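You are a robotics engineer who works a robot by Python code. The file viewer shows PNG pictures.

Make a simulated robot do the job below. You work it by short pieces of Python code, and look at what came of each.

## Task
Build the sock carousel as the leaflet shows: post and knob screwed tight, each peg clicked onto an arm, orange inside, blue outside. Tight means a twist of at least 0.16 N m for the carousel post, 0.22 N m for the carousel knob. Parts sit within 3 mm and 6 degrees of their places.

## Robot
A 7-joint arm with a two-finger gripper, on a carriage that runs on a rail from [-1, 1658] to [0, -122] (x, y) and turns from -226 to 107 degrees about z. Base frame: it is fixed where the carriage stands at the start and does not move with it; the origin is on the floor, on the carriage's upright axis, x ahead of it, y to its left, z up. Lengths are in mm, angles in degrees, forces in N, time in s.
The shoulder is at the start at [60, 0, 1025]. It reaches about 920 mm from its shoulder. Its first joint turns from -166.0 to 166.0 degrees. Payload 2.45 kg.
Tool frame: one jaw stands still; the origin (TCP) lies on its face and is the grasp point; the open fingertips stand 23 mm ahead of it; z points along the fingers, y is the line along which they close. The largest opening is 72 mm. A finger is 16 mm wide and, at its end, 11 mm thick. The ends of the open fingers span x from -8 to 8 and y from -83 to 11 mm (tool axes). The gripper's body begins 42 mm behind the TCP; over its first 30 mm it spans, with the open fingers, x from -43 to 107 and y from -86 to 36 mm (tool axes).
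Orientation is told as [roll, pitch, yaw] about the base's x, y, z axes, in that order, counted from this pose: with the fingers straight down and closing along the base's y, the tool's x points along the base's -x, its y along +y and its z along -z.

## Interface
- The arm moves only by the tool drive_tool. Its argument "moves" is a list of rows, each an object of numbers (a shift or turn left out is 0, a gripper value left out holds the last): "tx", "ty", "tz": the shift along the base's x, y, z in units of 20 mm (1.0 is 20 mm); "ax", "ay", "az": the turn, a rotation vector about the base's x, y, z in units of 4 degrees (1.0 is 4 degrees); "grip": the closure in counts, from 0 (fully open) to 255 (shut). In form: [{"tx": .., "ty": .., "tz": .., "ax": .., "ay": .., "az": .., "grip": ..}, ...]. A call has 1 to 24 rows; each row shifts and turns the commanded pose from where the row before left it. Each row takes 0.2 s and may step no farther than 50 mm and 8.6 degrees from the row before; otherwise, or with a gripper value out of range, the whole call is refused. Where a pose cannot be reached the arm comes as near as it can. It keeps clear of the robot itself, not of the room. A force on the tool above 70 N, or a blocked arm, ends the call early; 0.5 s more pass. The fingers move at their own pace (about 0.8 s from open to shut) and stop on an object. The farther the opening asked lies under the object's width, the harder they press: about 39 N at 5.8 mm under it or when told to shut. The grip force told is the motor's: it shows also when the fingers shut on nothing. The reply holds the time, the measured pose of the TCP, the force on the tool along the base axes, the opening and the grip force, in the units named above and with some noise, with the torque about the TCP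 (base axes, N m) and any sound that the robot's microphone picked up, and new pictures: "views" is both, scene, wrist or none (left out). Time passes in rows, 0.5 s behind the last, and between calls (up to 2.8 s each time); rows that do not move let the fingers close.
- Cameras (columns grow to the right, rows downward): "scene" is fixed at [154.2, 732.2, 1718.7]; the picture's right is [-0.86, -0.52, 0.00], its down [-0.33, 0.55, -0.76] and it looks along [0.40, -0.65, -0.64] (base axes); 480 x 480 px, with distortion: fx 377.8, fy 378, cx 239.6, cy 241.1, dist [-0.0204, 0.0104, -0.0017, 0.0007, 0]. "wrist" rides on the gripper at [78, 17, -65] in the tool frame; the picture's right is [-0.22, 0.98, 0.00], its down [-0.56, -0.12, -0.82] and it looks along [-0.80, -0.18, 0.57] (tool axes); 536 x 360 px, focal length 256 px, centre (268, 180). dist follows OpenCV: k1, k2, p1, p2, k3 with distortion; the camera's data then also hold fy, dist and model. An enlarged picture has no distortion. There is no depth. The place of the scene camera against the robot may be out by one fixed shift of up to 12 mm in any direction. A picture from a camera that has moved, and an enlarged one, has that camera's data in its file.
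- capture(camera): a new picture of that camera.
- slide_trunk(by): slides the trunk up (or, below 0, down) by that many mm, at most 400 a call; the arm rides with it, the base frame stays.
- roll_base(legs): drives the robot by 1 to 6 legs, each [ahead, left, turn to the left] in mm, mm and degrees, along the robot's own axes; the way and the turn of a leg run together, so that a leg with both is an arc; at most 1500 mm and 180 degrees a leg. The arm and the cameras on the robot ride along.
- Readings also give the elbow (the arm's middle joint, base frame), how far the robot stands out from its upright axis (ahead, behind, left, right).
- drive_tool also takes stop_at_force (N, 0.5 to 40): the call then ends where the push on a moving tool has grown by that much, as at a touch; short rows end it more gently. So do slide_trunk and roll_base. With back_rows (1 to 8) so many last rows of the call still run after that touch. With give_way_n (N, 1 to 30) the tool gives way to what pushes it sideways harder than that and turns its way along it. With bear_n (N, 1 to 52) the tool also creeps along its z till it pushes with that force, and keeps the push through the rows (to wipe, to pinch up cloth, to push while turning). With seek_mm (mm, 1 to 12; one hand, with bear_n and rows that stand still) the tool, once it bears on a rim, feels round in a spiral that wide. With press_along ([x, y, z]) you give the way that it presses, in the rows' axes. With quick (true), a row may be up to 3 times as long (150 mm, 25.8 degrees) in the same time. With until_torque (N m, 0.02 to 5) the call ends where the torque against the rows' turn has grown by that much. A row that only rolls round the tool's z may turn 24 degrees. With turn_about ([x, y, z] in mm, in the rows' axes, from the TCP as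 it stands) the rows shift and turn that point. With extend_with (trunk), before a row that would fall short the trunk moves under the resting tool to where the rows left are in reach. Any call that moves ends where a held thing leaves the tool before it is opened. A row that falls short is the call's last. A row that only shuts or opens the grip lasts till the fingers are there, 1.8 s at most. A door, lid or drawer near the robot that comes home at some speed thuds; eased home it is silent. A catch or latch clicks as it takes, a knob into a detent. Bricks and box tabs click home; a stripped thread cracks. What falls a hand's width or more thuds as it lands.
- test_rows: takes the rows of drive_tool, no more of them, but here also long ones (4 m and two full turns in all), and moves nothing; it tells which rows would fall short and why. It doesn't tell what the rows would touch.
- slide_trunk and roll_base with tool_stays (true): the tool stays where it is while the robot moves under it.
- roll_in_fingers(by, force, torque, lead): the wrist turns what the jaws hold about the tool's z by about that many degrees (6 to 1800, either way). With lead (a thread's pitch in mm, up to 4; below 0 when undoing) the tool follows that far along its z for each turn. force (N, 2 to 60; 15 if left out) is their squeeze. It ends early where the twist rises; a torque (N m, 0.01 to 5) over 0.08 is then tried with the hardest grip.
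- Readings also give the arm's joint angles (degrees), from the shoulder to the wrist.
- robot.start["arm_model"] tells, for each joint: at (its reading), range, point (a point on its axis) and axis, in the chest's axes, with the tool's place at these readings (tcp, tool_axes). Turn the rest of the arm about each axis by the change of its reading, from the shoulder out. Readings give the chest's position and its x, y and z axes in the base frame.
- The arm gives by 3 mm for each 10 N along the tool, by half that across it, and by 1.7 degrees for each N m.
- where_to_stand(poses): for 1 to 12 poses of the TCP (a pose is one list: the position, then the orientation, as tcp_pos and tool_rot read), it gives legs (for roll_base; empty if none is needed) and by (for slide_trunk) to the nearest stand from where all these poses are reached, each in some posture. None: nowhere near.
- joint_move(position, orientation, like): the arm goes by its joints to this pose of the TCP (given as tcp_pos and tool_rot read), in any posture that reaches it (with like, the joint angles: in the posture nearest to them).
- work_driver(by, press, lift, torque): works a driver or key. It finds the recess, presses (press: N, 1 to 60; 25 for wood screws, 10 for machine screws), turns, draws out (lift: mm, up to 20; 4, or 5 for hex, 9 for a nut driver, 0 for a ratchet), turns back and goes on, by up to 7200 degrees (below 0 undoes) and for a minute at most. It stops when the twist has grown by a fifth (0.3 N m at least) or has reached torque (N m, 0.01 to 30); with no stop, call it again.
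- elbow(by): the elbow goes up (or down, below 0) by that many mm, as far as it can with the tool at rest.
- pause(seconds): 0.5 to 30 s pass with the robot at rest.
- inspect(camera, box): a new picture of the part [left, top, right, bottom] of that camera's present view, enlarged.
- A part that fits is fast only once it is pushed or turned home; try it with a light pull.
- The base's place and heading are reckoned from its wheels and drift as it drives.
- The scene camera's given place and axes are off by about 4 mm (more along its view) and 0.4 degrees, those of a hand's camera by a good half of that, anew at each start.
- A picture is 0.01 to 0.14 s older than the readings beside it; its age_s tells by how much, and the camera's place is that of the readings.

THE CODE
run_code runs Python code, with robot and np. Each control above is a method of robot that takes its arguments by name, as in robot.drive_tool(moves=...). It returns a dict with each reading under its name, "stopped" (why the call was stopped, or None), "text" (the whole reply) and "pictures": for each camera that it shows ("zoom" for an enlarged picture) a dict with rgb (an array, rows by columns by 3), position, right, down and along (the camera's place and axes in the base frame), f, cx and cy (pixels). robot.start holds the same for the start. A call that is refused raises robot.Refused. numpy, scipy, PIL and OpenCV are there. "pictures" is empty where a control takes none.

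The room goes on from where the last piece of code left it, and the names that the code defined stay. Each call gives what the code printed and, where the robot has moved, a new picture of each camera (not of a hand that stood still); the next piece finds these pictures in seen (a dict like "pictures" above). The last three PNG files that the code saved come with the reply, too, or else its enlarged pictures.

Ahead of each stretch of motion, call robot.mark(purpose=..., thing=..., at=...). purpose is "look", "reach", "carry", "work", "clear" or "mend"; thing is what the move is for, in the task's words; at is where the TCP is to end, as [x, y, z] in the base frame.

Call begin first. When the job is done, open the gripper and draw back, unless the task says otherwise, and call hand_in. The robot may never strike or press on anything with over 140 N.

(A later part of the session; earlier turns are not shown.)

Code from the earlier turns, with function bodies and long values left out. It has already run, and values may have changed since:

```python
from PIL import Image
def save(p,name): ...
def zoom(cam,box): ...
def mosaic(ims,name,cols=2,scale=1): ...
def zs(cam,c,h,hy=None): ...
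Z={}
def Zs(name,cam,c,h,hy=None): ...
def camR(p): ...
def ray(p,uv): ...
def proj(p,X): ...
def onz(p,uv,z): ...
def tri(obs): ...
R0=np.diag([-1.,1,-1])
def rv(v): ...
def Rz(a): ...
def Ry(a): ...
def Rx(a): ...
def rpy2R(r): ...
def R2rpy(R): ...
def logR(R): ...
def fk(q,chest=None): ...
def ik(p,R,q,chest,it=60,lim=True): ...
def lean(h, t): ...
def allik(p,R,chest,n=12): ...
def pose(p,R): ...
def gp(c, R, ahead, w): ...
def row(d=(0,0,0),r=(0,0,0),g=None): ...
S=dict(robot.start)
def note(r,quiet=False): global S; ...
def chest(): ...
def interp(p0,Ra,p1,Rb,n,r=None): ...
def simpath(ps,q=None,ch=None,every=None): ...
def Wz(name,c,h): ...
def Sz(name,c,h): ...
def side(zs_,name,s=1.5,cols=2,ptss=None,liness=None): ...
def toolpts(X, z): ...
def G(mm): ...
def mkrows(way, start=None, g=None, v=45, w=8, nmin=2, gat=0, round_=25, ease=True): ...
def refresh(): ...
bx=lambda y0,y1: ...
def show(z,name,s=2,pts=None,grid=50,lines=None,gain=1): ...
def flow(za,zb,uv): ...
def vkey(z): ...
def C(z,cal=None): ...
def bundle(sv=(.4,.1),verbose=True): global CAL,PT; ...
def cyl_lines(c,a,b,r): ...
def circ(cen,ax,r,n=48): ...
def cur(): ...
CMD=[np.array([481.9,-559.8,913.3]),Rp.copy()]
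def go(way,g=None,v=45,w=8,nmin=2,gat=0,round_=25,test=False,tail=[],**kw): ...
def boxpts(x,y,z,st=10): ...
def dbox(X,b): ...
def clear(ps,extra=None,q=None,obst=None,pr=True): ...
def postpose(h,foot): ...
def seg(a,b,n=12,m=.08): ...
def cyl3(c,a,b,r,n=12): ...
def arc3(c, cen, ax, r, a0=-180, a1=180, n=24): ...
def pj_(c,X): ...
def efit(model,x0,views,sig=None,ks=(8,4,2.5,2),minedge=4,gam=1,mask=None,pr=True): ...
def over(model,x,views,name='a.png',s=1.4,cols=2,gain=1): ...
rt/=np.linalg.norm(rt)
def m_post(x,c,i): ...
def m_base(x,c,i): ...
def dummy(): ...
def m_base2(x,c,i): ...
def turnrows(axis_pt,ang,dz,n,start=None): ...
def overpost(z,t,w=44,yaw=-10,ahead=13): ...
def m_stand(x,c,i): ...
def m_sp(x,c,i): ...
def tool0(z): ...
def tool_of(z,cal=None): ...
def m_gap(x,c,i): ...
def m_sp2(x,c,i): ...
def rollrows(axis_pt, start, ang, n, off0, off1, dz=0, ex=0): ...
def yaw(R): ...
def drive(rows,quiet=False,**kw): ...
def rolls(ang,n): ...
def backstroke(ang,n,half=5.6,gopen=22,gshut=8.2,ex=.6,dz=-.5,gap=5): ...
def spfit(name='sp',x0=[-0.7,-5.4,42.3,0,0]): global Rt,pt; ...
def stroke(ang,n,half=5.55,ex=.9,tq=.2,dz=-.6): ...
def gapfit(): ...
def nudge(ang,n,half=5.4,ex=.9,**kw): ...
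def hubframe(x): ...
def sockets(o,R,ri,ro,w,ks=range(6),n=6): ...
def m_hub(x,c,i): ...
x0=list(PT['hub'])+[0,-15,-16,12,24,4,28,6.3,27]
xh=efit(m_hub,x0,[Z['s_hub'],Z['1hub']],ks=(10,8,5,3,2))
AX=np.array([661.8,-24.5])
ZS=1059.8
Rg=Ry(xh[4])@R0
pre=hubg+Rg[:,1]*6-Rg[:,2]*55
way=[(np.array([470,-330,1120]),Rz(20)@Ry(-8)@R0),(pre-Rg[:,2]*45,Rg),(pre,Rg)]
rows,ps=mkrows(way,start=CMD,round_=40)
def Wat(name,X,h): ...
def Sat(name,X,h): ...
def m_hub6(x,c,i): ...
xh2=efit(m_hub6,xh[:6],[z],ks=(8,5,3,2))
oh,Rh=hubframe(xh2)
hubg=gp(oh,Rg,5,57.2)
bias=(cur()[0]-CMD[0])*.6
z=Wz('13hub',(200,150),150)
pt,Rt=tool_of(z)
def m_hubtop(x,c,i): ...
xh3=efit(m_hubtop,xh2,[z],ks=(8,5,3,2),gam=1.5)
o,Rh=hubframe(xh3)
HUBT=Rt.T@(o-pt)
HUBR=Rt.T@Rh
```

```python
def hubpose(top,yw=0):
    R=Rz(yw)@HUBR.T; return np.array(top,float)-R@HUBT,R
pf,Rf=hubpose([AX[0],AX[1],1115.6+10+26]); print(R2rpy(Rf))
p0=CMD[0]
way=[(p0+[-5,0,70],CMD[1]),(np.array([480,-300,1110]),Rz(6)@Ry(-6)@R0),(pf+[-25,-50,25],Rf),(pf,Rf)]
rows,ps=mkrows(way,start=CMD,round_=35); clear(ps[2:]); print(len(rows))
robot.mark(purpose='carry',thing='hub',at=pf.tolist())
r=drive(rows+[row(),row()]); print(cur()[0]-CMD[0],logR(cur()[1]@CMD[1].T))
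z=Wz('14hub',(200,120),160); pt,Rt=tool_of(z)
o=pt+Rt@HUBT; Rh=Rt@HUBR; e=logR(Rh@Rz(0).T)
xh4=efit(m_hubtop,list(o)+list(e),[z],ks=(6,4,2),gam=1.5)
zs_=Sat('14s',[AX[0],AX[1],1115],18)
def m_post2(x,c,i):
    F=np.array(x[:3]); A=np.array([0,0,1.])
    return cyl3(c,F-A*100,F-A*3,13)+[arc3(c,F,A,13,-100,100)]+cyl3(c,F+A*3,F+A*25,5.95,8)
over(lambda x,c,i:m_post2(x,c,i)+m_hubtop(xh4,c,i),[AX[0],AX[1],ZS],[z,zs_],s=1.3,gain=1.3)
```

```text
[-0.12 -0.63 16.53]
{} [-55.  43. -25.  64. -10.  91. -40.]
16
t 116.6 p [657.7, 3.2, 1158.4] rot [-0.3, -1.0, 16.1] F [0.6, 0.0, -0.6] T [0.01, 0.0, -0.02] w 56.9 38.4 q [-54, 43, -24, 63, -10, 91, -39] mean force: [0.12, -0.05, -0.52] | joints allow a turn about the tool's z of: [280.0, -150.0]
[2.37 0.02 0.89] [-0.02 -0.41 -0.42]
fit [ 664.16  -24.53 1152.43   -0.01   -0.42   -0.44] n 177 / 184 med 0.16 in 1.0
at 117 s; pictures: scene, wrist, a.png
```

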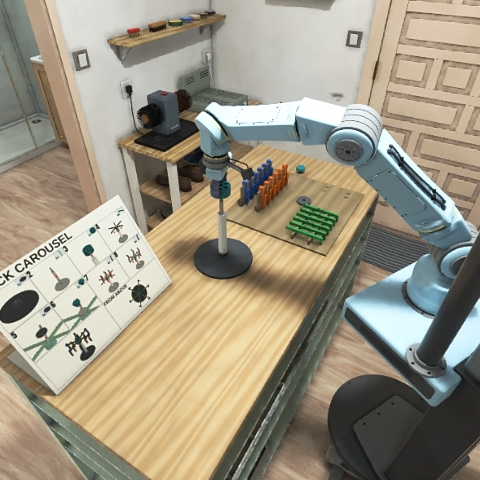

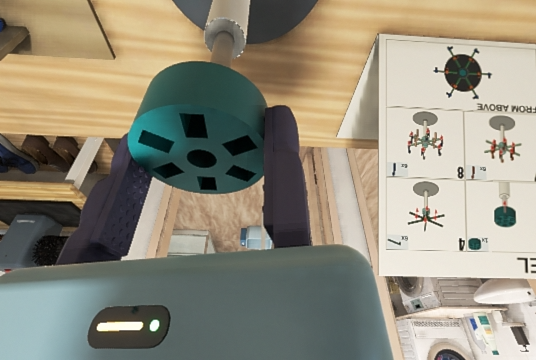

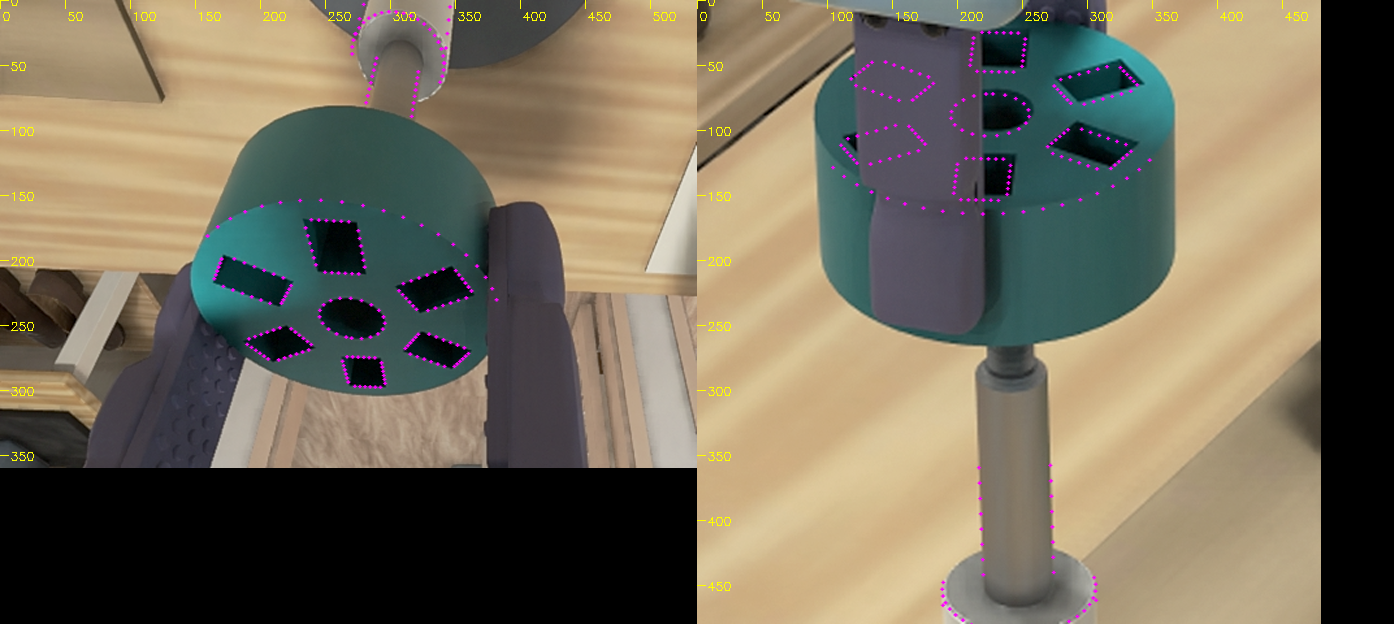

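```python
z2=Wz('14post',(228,40),60)
def m_rel(x,c,i):
    dR=rv(x[3:6]); dp=x[:3]
    if i==0:
        L=m_post2([AX[0],AX[1],ZS],c,i); return [(X-pt-dp)@dR+pt for X in L]
    o,Rh=hubframe(xh4); up=Rh[:,2]
    L=sockets(o,Rh,13,25,4.22,ks=(3,4))+[arc3(c,o,up,29,5,130,16),arc3(c,o-up*26.1,up,29,-85,85,24)]+cyl3(c,o-up*2,o-up*24,29,8)
    return [(X-pt)@dR.T+pt+dp+rt*x[6] for X in L]+[X+rt*x[6] for X in m_post2([AX[0],AX[1],ZS],c,i)]
xr=efit(m_rel,[0]*7,[z2,zs_],sig=[.5,.5,.5,.05,.05,.05,1],ks=(12,8,4,2),gam=1.3)
print('hub top',np.array(xh4[:3])+xr[:3]-[AX[0],AX[1],0])
a=Wz('leafA',(462,72),54); b=Wz('leafB',(465,150),75)
mosaic([show(v,None,1.2,pts=pj_(C(v),np.concatenate(m_rel(xr,C(v),i)))) for i,v in enumerate([z2,zs_])],'a.png'); side([a,b],'b.png',1.4)
```

```text
fit [-0.05 -1.21  0.34  0.   -0.13 -0.   -0.03] n 175 / 232 med 0.27 in 0.94
hub top [   2.32   -1.24 1152.78]
at 117 s; pictures: a.png, b.png
```

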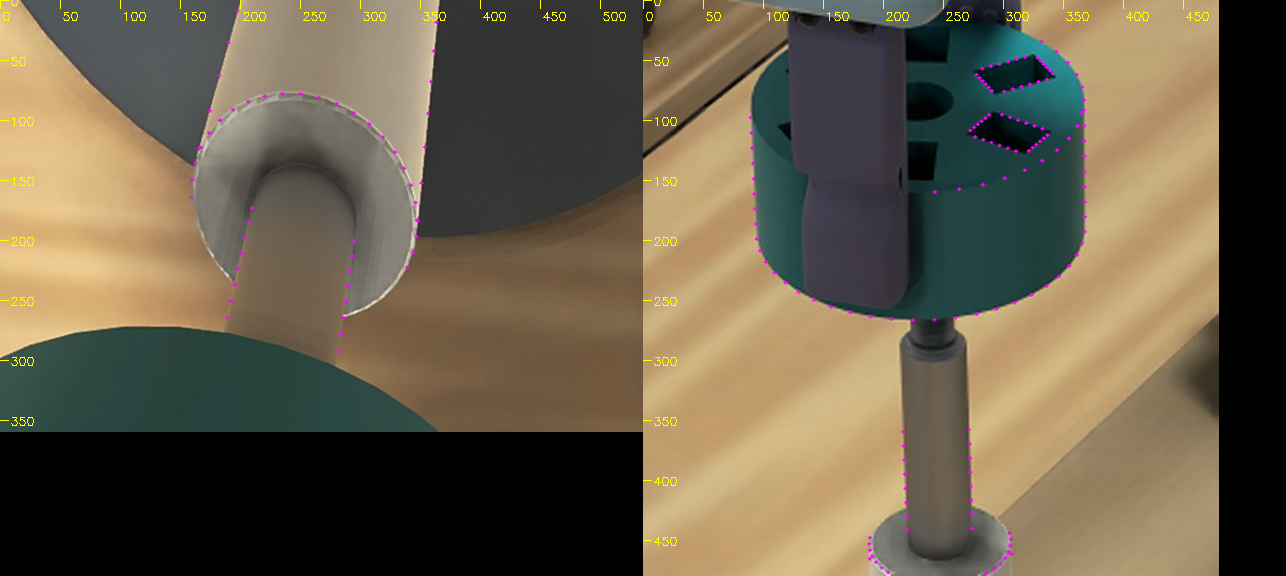

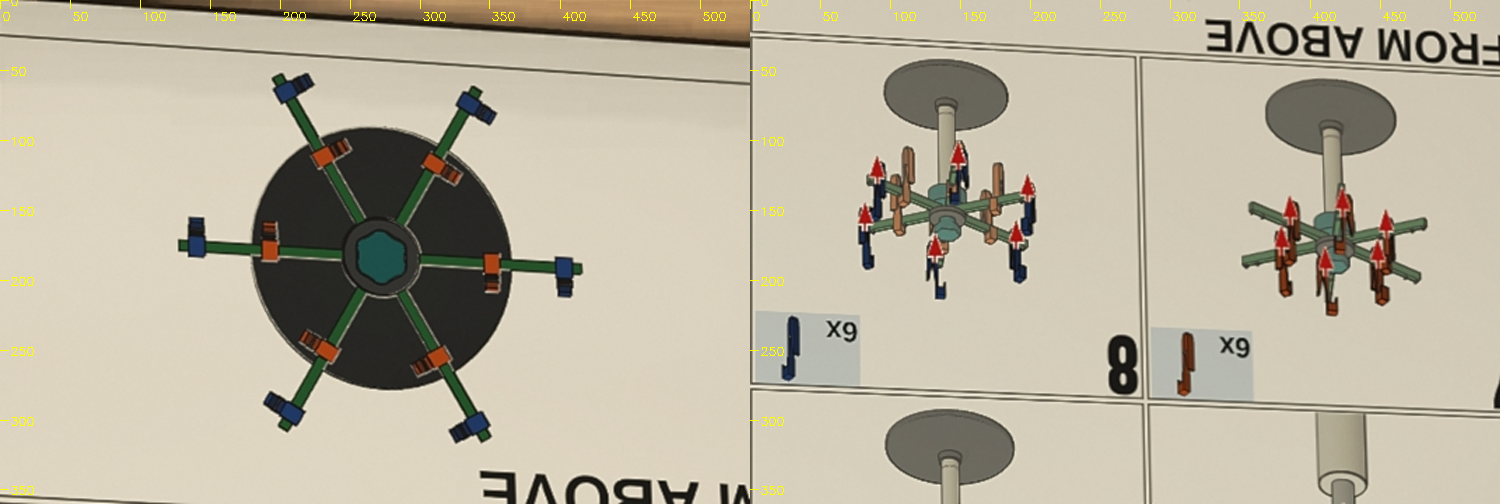

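```python
dR=rv([0,.5,.4]); bot=CMD[0]+CMD[1]@(HUBT-HUBR[:,2]*26)
p1=bot+dR@(CMD[0]-bot)+[-2.55,1.24,0]; R1=dR@CMD[1]
robot.mark(purpose='carry',thing='hub',at=(p1+[0,0,-66]).tolist())
r=go([(p1+[0,0,-5],R1),(p1+[0,0,-15],R1)],v=6,round_=0,tail=[row()])
z2=Wz('15post',(228,50),60); zs_=Sat('15s',[AX[0],AX[1],1105],18); pt,Rt=tool_of(z2)
xh4=list(pt+Rt@HUBT)+list(logR(Rt@HUBR))
xr=efit(m_rel,[0]*7,[z2,zs_],sig=[.5,.5,.5,.05,.05,.05,1],ks=(12,8,4,2),gam=1.3)
print('hub top',np.array(xh4[:3])+xr[:3]-[AX[0],AX[1],0],np.array(xh4[3:])+xr[3:6])
mosaic([show(v,None,1.,pts=pj_(C(v),np.concatenate(m_rel(xr,C(v),i)))) for i,v in enumerate([z2,zs_])],'a.png')
```

```text
t 117.7 p [652.0, 3.5, 1145.2] rot [0.1, -0.4, 16.7] F [0.7, 0.0, -0.8] T [-0.02, -0.06, -0.02] w 56.9 38.2 q [-54, 43, -24, 66, -9, 88, -39] joints allow a turn about the tool's z of: [280.0, -150.0]
   rows 4 err [ 0.08 -0.54  2.11] [ 0.16 -0.18 -0.23]
fit [-0.03 -0.63 -0.2  -0.   -0.02 -0.   -0.01] n 182 / 232 med 0.26 in 0.96
hub top [  -2.37    0.06 1138.45] [0.16 0.3  0.16]
at 118 s; pictures: scene, wrist, a.png
```

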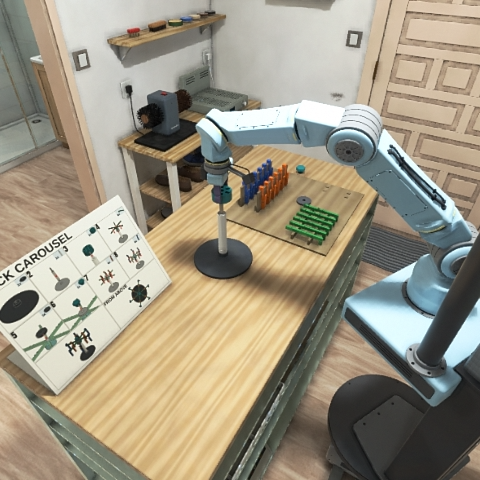

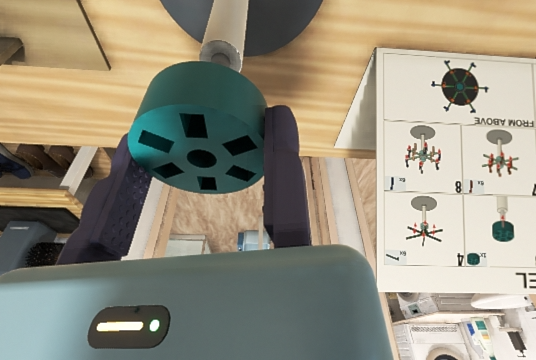

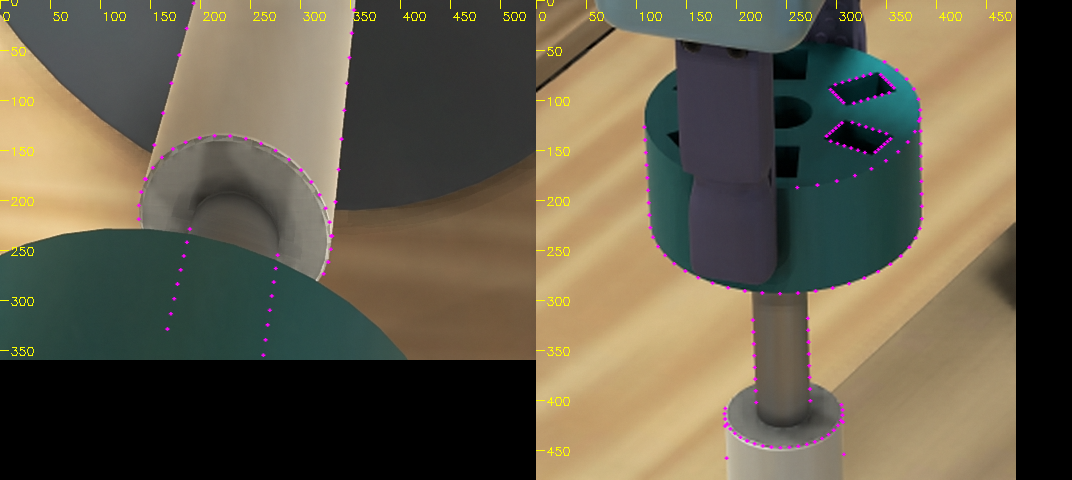

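```python
r=go([(CMD[0]+[2.2,0,-3],rv([-.1,-.2,0])@CMD[1])],v=1.5,round_=0,tail=[row()])
def hubrel():
    global z2,zs_,pt,Rt,xh4,xr
    z2=Wz('15post',(228,50),60); zs_=Sat('15s',[AX[0],AX[1],1105],18); pt,Rt=tool_of(z2)
    xh4=list(pt+Rt@HUBT)+list(logR(Rt@HUBR))
    xr=efit(m_rel,[0]*7,[z2,zs_],sig=[.5,.5,.5,.05,.05,.05,1],ks=(12,8,4,2),gam=1.3)
    print('hub top',np.array(xh4[:3])+xr[:3]-[AX[0],AX[1],0],np.array(xh4[3:])+xr[3:6]); dummy()
hubrel()
```

```text
t 118.7 p [654.4, 1.6, 1141.5] rot [-0.3, -0.5, 16.7] F [0.5, 0.9, -0.7] T [0.0, -0.01, 0.02] w 56.9 38.3 q [-54, 43, -24, 66, -10, 88, -39] joints allow a turn about the tool's z of: [280.0, -150.0]
   rows 4 err [ 0.96 -1.97  1.34] [-0.15 -0.2  -0.25]
fit [-0.9   0.04  0.29  0.   -0.07 -0.   -0.03] n 180 / 232 med 0.24 in 0.96
hub top [  -0.14   -0.76 1135.4 ] [-0.25  0.03  0.15]
at 119 s; pictures: scene, wrist, a.png
```

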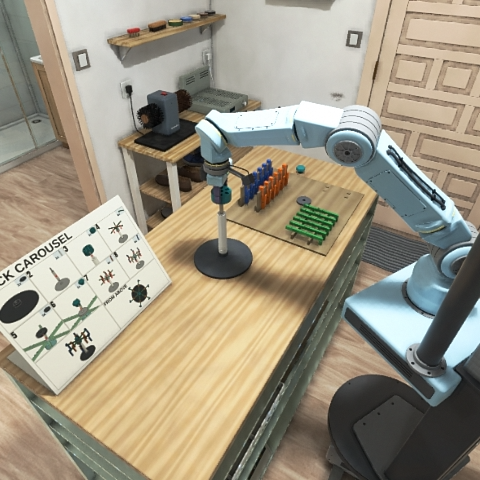

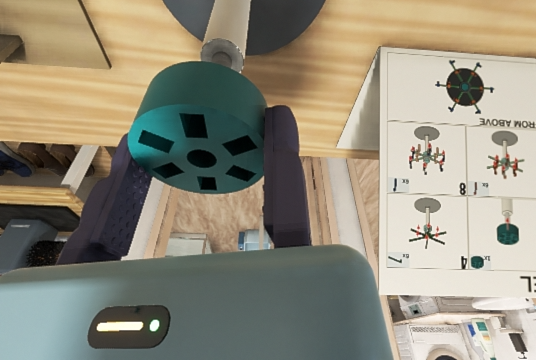

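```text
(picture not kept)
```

```python
rows=[row([.1,.65,-1.5]),row([0,0,-2]),row([0,0,-3])]+[row([0,0,-5])]*8+[row([0,0,-2]),row([0,0,-1.5]),row([0,0,-1]),row([0,0,-1])]
r=drive(rows,stop_at_force=8)
p,R=cur(); print(p+R@HUBT-[AX[0],AX[1],ZS+26.1])
```

```text
t 121.9 p [654.9, 3.0, 1092.0] rot [-0.4, -0.6, 16.7] F [-0.4, -1.0, 5.5] T [-0.05, 0.0, -0.02] w 56.9 38.7 q [-54, 45, -22, 71, -6, 79, -36] joints allow a turn about the tool's z of: [290.0, -160.0]
[0.33 0.64 0.47]
at 122 s; pictures: scene, wrist
```

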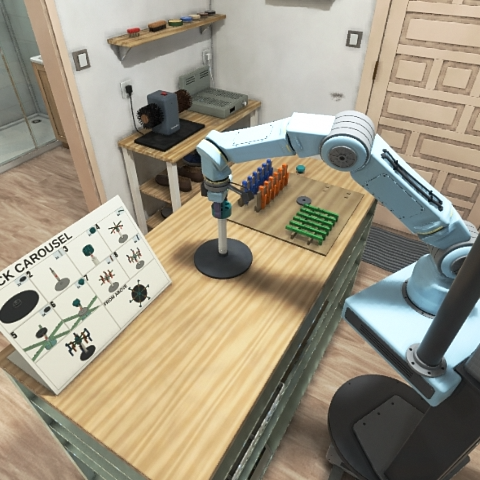

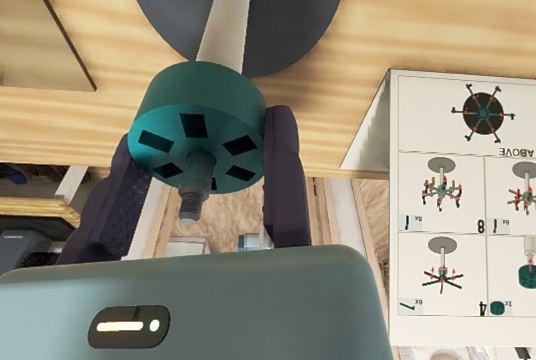

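```python
CE=[((0,0,0),(1,0,0)),((0,1,0),(1,1,0)),((0,0,1),(1,0,1)),((0,1,1),(1,1,1)),((0,0,0),(0,1,0)),((1,0,0),(1,1,0)),((0,0,1),(0,1,1)),((1,0,1),(1,1,1)),((0,0,0),(0,0,1)),((1,0,0),(1,0,1)),((0,1,0),(0,1,1)),((1,1,0),(1,1,1))]
def boxe(c,o,R,lo,hi,step=2.5,skip=(),sil=False):
    # visible edges of a box given in the frame (o,R)
    lo=np.array(lo,float);hi=np.array(hi,float); cc=R.T@(c['position']-o); L=[]
    for k,(a,b) in enumerate(CE):
        if k in skip: continue
        vis=[(cc[j]>hi[j]) if a[j] else (cc[j]<lo[j]) for j in range(3) if a[j]==b[j]]
        if (sum(vis)==1) if sil else any(vis):
            A=lo+(hi-lo)*a;B=lo+(hi-lo)*b; L.append(seg(o+R@A,o+R@B,6 if k>=4 else step if step>=3 else 6,.12))
    return L
def wire(o,R,lo,hi):
    lo=np.array(lo,float);hi=np.array(hi,float); return [np.array([o+R@(lo+(hi-lo)*a),o+R@(lo+(hi-lo)*b)]) for a,b in CE]
ARM=dict(L=133,w=8,h=12,tl=11.5,td=18,rid=[63.5,80.5,113.5,130.5])
def armwire(o,R,A=None):
    A=A or ARM; w=A['w']/2
    L=wire(o,R,[0,-w,-A['h']],[A['L'],w,0])+wire(o,R,[0,-w,-A['h']-A['td']],[A['tl'],w,-A['h']])
    for r_ in A['rid']: L+=wire(o,R,[r_-1.25,-w,0],[r_+1.25,w,2])
    return L
vs=[Z['12arms'],Z['s_arms']]
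o=np.array([409.,-357.4,920.8]); o0=np.array([408.8,-237.3,920.8])
side(vs,'a.png',2.2,cols=1,liness=[[pj_(C(v),L) for oo in (o,o0) for L in armwire(oo,np.eye(3))] for v in vs])
```

```text
at 122 s; pictures: none, as the robot has not moved
```

View /workdir/runs/start0/a.png

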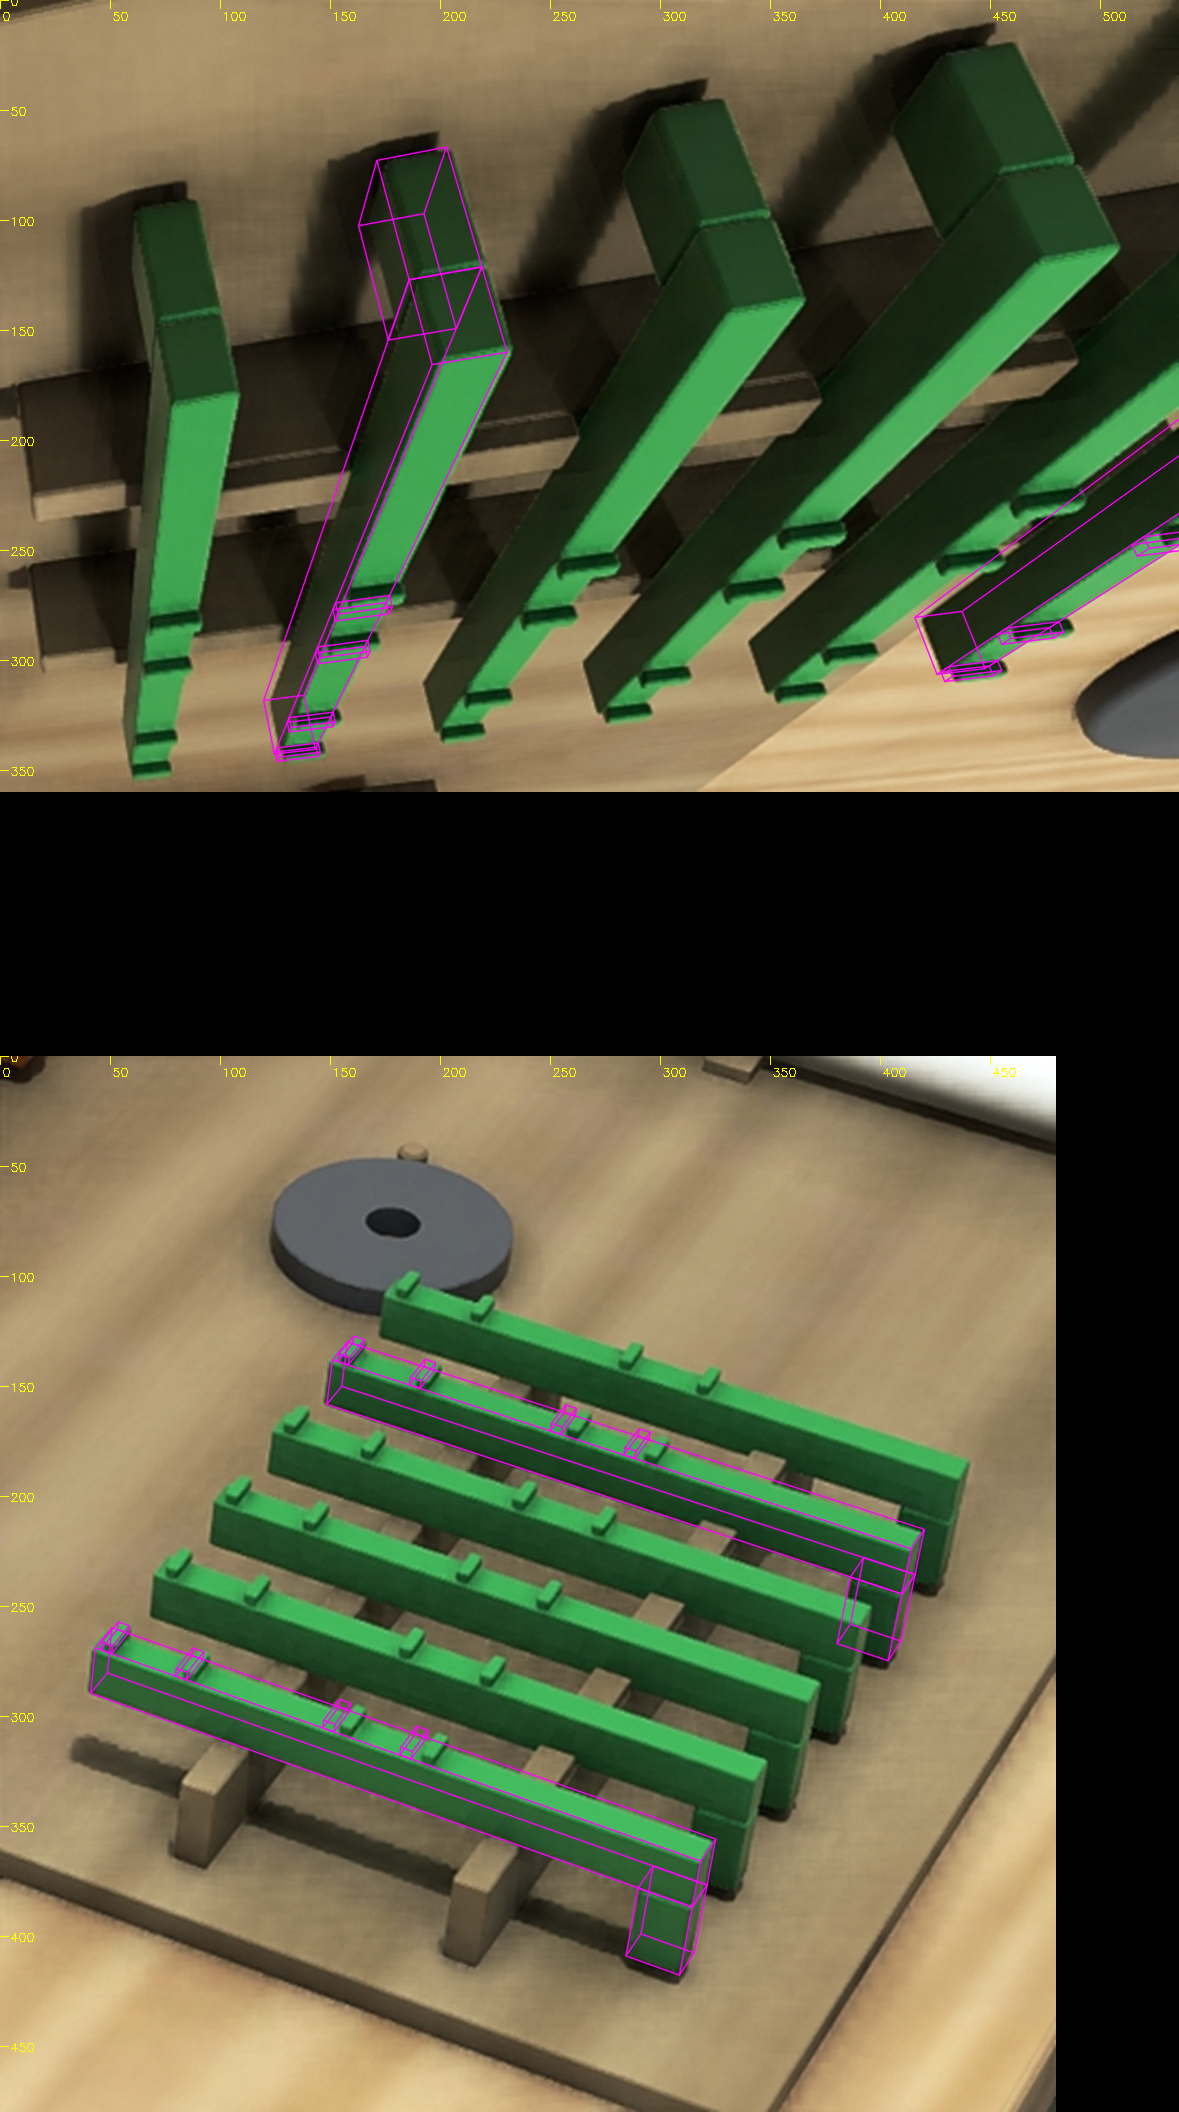

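```python
def m_armA(x,c,i):
    L=[]; Lg,w,h,tl,td=x[0:5]; rid=x[5:9]; w=w/2
    for k in range(6):
        if i==0 and k<2: continue
        o=np.array([x[9],x[10]-30*k,x[11]])+(x[13:16] if i==0 else 0); R=Rz(x[12])
        sy=np.sign(c['position'][1]-o[1]); P_=lambda *v:o+R@np.array(v)
        L+=[seg(P_(3,-sy*w,0),P_(55,-sy*w,0),6),seg(P_(3,sy*w,0),P_(55,sy*w,0),6),seg(P_(0,-w,0),P_(0,w,0),4,.25),seg(P_(0,-sy*w,-2),P_(0,-sy*w,-h),4)]
        if i==0: L+=[seg(P_(0,-w,-h),P_(0,w,-h),4,.25),seg(P_(0,-w,-h-td),P_(0,w,-h-td),4,.25),seg(P_(tl,sy*w,-h-td+2),P_(tl,sy*w,-h-6),4),seg(P_(0,-sy*w,-h-2),P_(0,-sy*w,-h-td+2),4)]
        else:
            L+=[seg(P_(Lg,sy*w,-1),P_(Lg,sy*w,-h+1),4),seg(P_(100,sy*w,-h),P_(Lg-2,sy*w,-h),5)]
            if k==0: L+=[seg(P_(tl,sy*w,-h-td+2),P_(tl,sy*w,-h-2),6),seg(P_(1,sy*w,-h-td),P_(tl-1,sy*w,-h-td),5)]
    return L
xa=efit(m_armA,[133,7.6,12,11.5,18.5,59.5,77,113,130.5,408.9,-237.3,920.8,0,0,.5,0],vs,sig=[2,1,1,1,2,1,1,1,1,2,2,2,.5,1,1,1],ks=(4,3,2),gam=1.3)
c=C(Z['s_arms'])
print('ridges',[onz(c,np.array(uv)/2,922.7)-[xa[9],xa[10],0] for uv in [(395,627),(320,602),(178,553),(105,526)]])
print('rail',[onz(c,np.array(uv)/2.2,911.5) for uv in [(455,1876-1056),(487,1888-1056),(182,1781-1056),(212,1792-1056)]])
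over(m_armA,xa,vs,s=1.4)
```

```text
fit [ 133.42    7.58   11.51   10.95   17.43   59.5    77.    113.    130.5   409.2  -237.38  920.      0.05   -0.13    0.97    0.06] n 328 / 329 med 0.24 in 0.91
ridges [array([ 58.78,  -0.09, 922.7 ]), array([ 76.74,   0.34, 922.7 ]), array([111.55,   0.61, 922.7 ]), array([130.03,   0.15, 922.7 ])]
rail [array([ 452.25, -214.58,  911.5 ]), array([ 445.29, -214.43,  911.5 ]), array([ 511.96, -213.69,  911.5 ]), array([ 505.21, -213.62,  911.5 ])]
at 122 s; pictures: a.png
```

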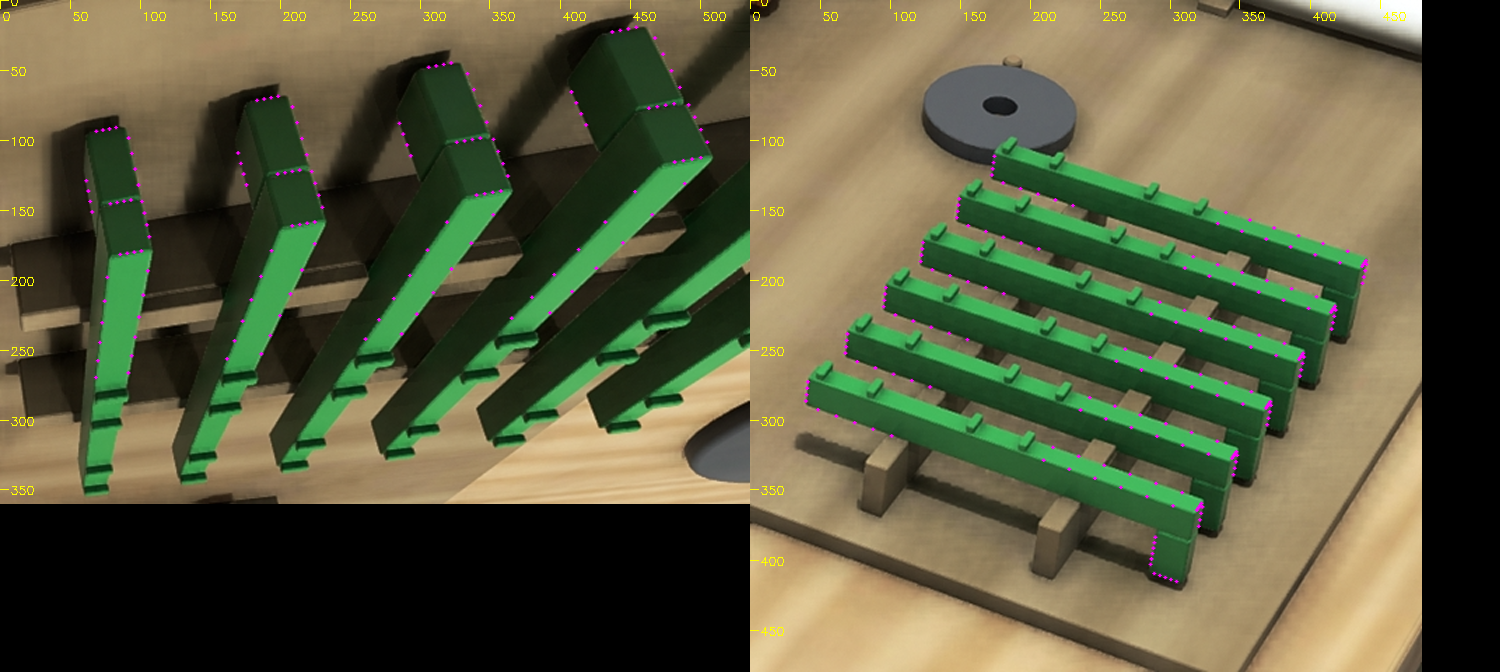

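```python
ARM=dict(L=133.5,w=7.6,h=11.8,tl=11.2,td=17.7,rid=[59,76.6,112,130])
ARMO=[np.array([409.2,-237.3-30*k,920.2]) for k in range(6)]
AG=17.; AD=9.3   # grasp distance from the tenon end, depth of the fingertips below the arm's top
def armgrasp(k): return ARMO[k]+[AG,3.5,23-AD]
ERR=[]
def logerr(tag):
    p,R=cur(); e=np.r_[p-CMD[0],logR(R@CMD[1].T)]; ERR.append((tag,e)); print('   err',tag,e)
p0,Ra=CMD[0].copy(),CMD[1].copy()
pre=armgrasp(0)+[0,4,32]
robot.mark(purpose='clear',thing='hub',at=(p0+[0,0,60]).tolist())
r=drive([row([0,0,1],g=0),row(Ra[:,1]*4)],quiet=True)
way=[(p0+Ra[:,1]*4+[0,0,62],Ra),(np.array([540,-130,1150]),Rz(8)@R0),(pre+[0,0,60],R0),(pre,R0)]
rows,ps=mkrows(way,start=CMD,round_=25); rows[4]['grip']=G(16)
robot.mark(purpose='reach',thing='arm',at=pre.tolist())
r=drive(rows+[row()]); logerr('pre')
def m_arm1(x,c,i,full=True):
    o=np.array(x[:3]); R=rv(x[3:6]); A=ARM; w=A['w']/2; h=A['h']; td=A['td']; P_=lambda *v:o+R@np.array(v)
    sy=np.sign((R.T@(c['position']-o))[1])
    L=[seg(P_(0,-w,0),P_(0,w,0),8,.2),seg(P_(0,-w,-h),P_(0,w,-h),8,.2),seg(P_(0,-w,-h-td),P_(0,w,-h-td),8,.25),seg(P_(0,-sy*w,-1),P_(0,-sy*w,-h),8),seg(P_(0,-sy*w,-h-1),P_(0,-sy*w,-h-td+1),10),seg(P_(A['tl'],sy*w,-h-td+1),P_(A['tl'],sy*w,-h-7),8)]
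    L+=[seg(P_(1,-w,0),P_(55 if full else 8,-w,0),12 if full else 5),seg(P_(1,w,0),P_(30 if full else 8,w,0),8 if full else 5)]
    return L
z=Wat('arm',ARMO[0]+[10,0,-5],90)
x=efit(m_arm1,list(ARMO[0])+[0,0,0],[z],sig=[1,1,.3,.1,.1,.2],ks=(10,6,3,2),gam=1.5); over(m_arm1,x,[z],s=1.6,cols=1,gain=1.3)
```

```text
t 126.6 p [425.3, -227.1, 969.7] rot [-0.1, -0.1, 0.2] F [0.1, 0.1, -0.1] T [-0.03, -0.02, 0.03] w 16.1 0.1 q [-33, 30, -21, 130, 20, 27, -46] joints allow a turn about the tool's z of: [330.0, -210.0]
   err pre [-1.12  2.27  3.23 -0.04 -0.1   0.14]
fit [ 409.32 -236.67  921.72   -0.      0.01   -0.01] n 66 / 70 med 0.22 in 0.85
at 127 s; pictures: scene, wrist, a.png
```

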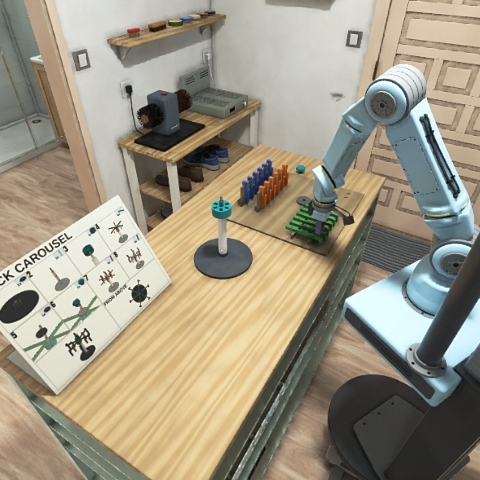

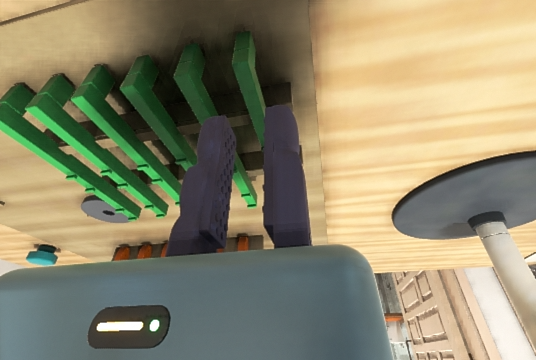

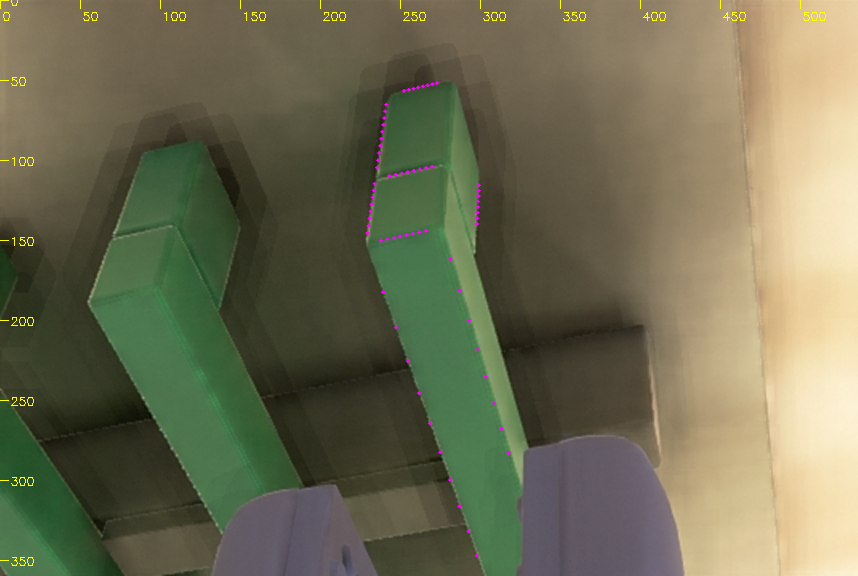

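```python
CMD[0]=CMD[0]+[.3,-.3,1.8]
g_=armgrasp(0)
robot.mark(purpose='reach',thing='arm',at=g_.tolist())
r=go([(g_+[0,4,14],R0),(g_+[0,3,0],R0)],v=10,round_=0,tail=[row()]); logerr('down')
def armfit(x0,full=False,sig=[1,1,1,.1,.1,.2],name='arm',ks=(10,6,3,2)):
    global z
    z=Wz(name,(250,100),75)
    return efit(lambda x,c,i:m_arm1(x,c,i,full),x0,[z],sig=sig,ks=ks,gam=1.5)
x=armfit(list(ARMO[0])+[0,0,0]); pt,Rt=tool_of(z); print('arm in tool',Rt.T@(x[:3]-pt)); over(lambda x,c,i:m_arm1(x,c,i,False),x,[z],s=1.6,cols=1,gain=1.3)
```

```text
t 127.9 p [425.5, -230.1, 933.1] rot [-0.1, -0.1, 0.2] F [-0.4, 0.6, -0.2] T [0.02, 0.02, 0.01] w 16.1 0.0 q [-28, 35, -16, 131, 26, 20, -47] joints allow a turn about the tool's z of: [330.0, -210.0]
   rows 6 err [-1.01  0.2  -1.21] [-0.   -0.08  0.13]
   err down [-1.01  0.2  -1.21 -0.   -0.08  0.13]
fit [ 409.09 -237.38  920.66    0.02    0.41   -0.03] n 59 / 60 med 0.2 in 0.86
arm in tool [16.14 -6.74 12.  ]
at 128 s; pictures: scene, wrist, a.png
```

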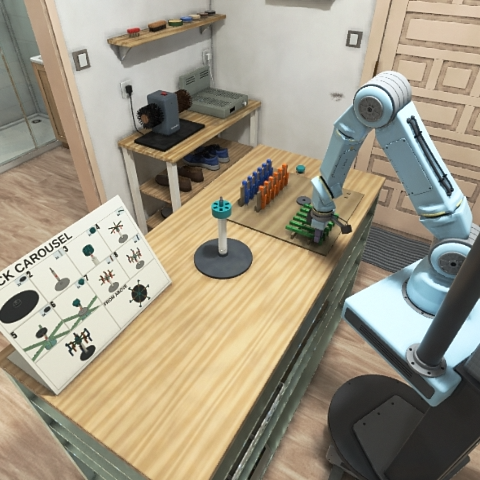

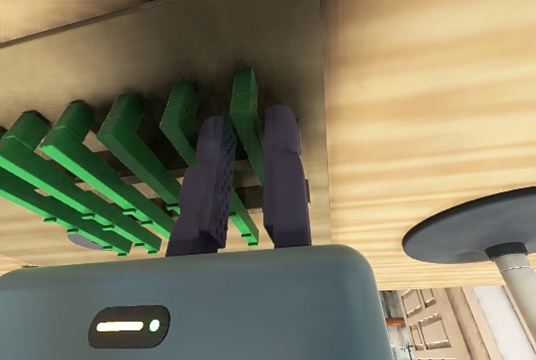

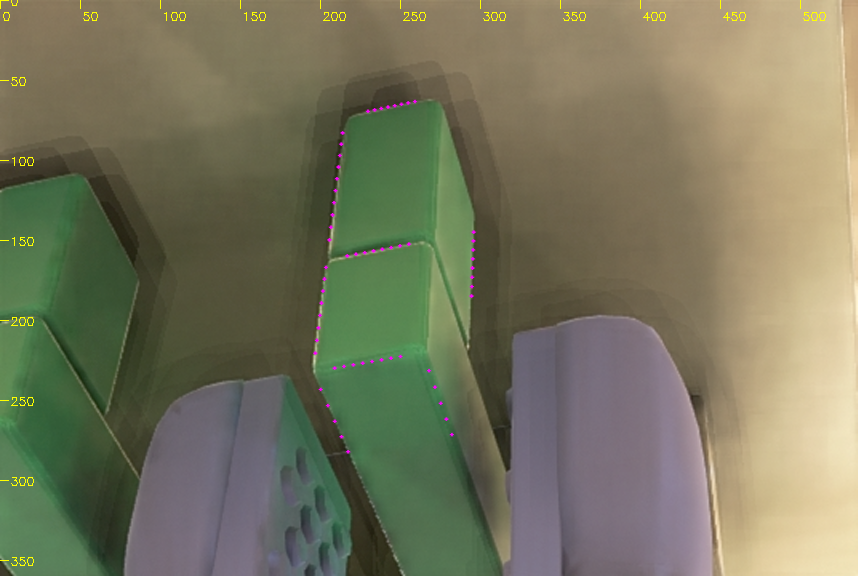

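```python
r=drive([row([0.7,-3.1,1.3],g=G(12)),row(g=255),row()])
def inhand(x0=(17,-3.5,13.5),pitch=0):
    global z,pt,Rt,AT,AR
    z=Wz('arm',(250,100),75); pt,Rt=tool_of(z)
    def m(x,c,i): return m_arm1(np.r_[pt+Rt@x[:3],logR(Rt@rv(x[3:6])@R0)],c,i,False)
    x=efit(m,list(x0)+[0,pitch,0],[z],sig=[1,.5,1,.1,.2,.1],ks=(10,6,3,2),gam=1.5); AT=x[:3]; AR=rv(x[3:6])@R0
    return m,x
m,x=inhand(); im1=show(z,None,1.2,pts=pj_(C(z),np.concatenate(m(x,C(z),0))),gain=1.3)
ZH=ZS+26.1
def armpose(az,dz):
    # tool pose that holds the arm at azimuth az with the tenon's bottom dz above the hub's top
    Ra=Rz(az); o=np.array([AX[0],AX[1],ZH+dz+ARM['h']+ARM['td']])+Ra@[19-ARM['tl']/2,0,0]; R=Ra@AR.T; return o-R@AT,R
pf,Rf=armpose(0,5); p0=CMD[0].copy()
way=[(p0+[0,0,45],R0),(np.array([500,-150,1140]),R0),(pf+[-25,-25,42],Rf),(pf+[0,0,25],Rf),(pf+[0,0,8],Rf)]
rows,ps=mkrows(way,start=CMD,round_=20); rows+=[row([0,0,-4]),row([0,0,-2.5]),row([0,0,-1.5]),row()]
def armpts(): return np.concatenate([boxpts((0,134),(-4,4),(-12,2),6),boxpts((0,11),(-4,4),(-30,-12),4)])@AR.T+AT
OB2={'post':([AX[0]-6,AX[1]-6,900],[AX[0]+6,AX[1]+6,1116]),'hub':([AX[0]-29,AX[1]-29,1060],[AX[0]+29,AX[1]+29,1086])}
clear(ps,armpts(),obst=OB2); print(len(rows))
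Image.fromarray(im1).save('a.png')
```

```text
t 128.8 p [424.7, -232.6, 934.5] rot [-0.1, -0.2, -0.4] F [0.2, 0.1, 1.0] T [0.03, 0.01, 0.05] w 7.9 38.8 q [-28, 35, -16, 131, 26, 20, -47] mean force: [-0.01, -0.03, -0.32] | joints allow a turn about the tool's z of: [330.0, -210.0]
fit [16.43 -2.87 13.16 -0.03  0.46  0.01] n 59 / 60 med 0.25 in 0.88
{('held', 'post'): 4, ('held', 'hub'): 12} [-50.  49. -27.  54.  -9.  96. -28.]
17
at 129 s; pictures: scene, wrist, a.png
```

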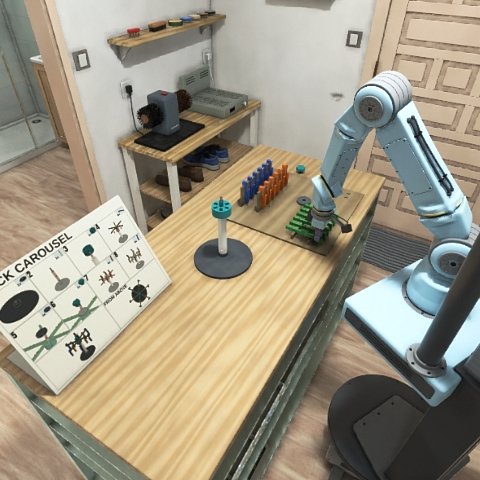

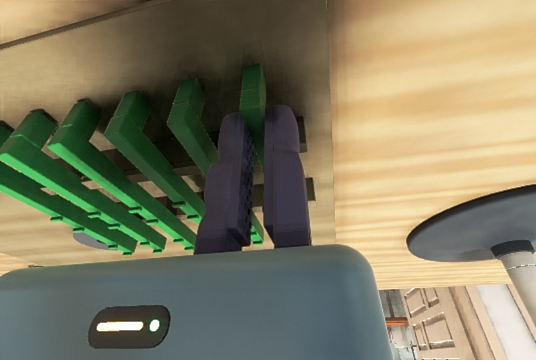

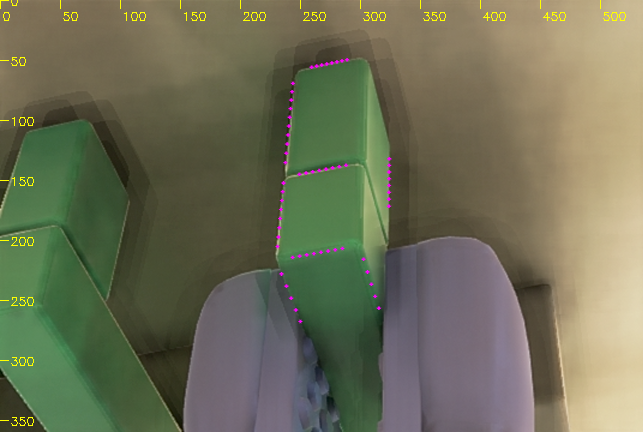

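```python
def inhand(x0=(16.5,-3,13.3),pitch=None,sp=.01):
    global z,pt,Rt,AT,AR
    z=Wz('arm',(250,100),75); pt,Rt=tool_of(z)
    def m(x,c,i): return m_arm1(np.r_[pt+Rt@x[:3],logR(Rt@rv(x[3:6])@R0)],c,i,False)
    if pitch is None: pitch=logR(Rt.T@R0.T)[1]
    x=efit(m,list(x0)+[0,pitch,0],[z],sig=[1,1,1,.02,sp,.02],ks=(10,6,3,2),gam=1.5); AT=x[:3]; AR=rv(x[3:6])@R0
    return m,x
m,x=inhand(); XA=x.copy()
pf,Rf=armpose(0,5); p0=CMD[0].copy()
way=[(p0+[0,0,45],R0),(np.array([510,-150,1145]),R0),(pf+[-20,-30,48],Rf),(pf+[6,0,34],Rf),(pf+[1,0,8],Rf)]
rows,ps=mkrows(way,start=CMD,round_=15); rows+=[row([-.7,0,-4]),row([-.3,0,-2.5]),row([0,0,-1.5]),row()]
clear(ps,armpts(),obst=OB2); print(len(rows))
robot.mark(purpose='carry',thing='arm',at=pf.tolist())
r=drive(rows); logerr('hover')
z=Wz('hov',(250,80),120); zs_=Sat('hovs',[AX[0],AX[1],1100],18)
def m_hubw(x,c,i):
    o=np.array(x[:3]); R=rv([x[3],x[4],0])@Rz(x[5]); up=R[:,2]
    return sockets(o,R,13,25,4.22)+[arc3(c,o,up,29,-180,180,60)]+cyl3(c,o+up*2,o+up*19,5.95,8)
pt,Rt=tool_of(z)
side([z,zs_],'a.png',1.5,ptss=[pj_(C(v),np.concatenate(m_hubw([AX[0],AX[1],ZH,0,0,0],C(v),0)+m_arm1(np.r_[pt+Rt@AT,logR(Rt@AR)],C(v),0,False))) for v in (z,zs_)])
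```

```text
fit [16.77 -2.75 12.75 -0.    0.19  0.  ] n 59 / 60 med 0.37 in 0.9
{('held', 'post'): 8, ('held', 'hub'): 12} [-50.  50. -27.  53.  -9.  97. -29.]
17
t 132.4 p [692.2, -22.0, 1133.0] rot [-0.1, -0.2, -0.4] F [-0.2, -0.2, -0.2] T [0.03, -0.01, 0.0] w 7.9 39.2 q [-51, 50, -28, 55, -8, 95, -28] joints allow a turn about the tool's z of: [260.0, -160.0]
   err hover [ 0.3  -0.71 -0.18 -0.04  0.   -0.43]
at 132 s; pictures: scene, wrist, a.png
```

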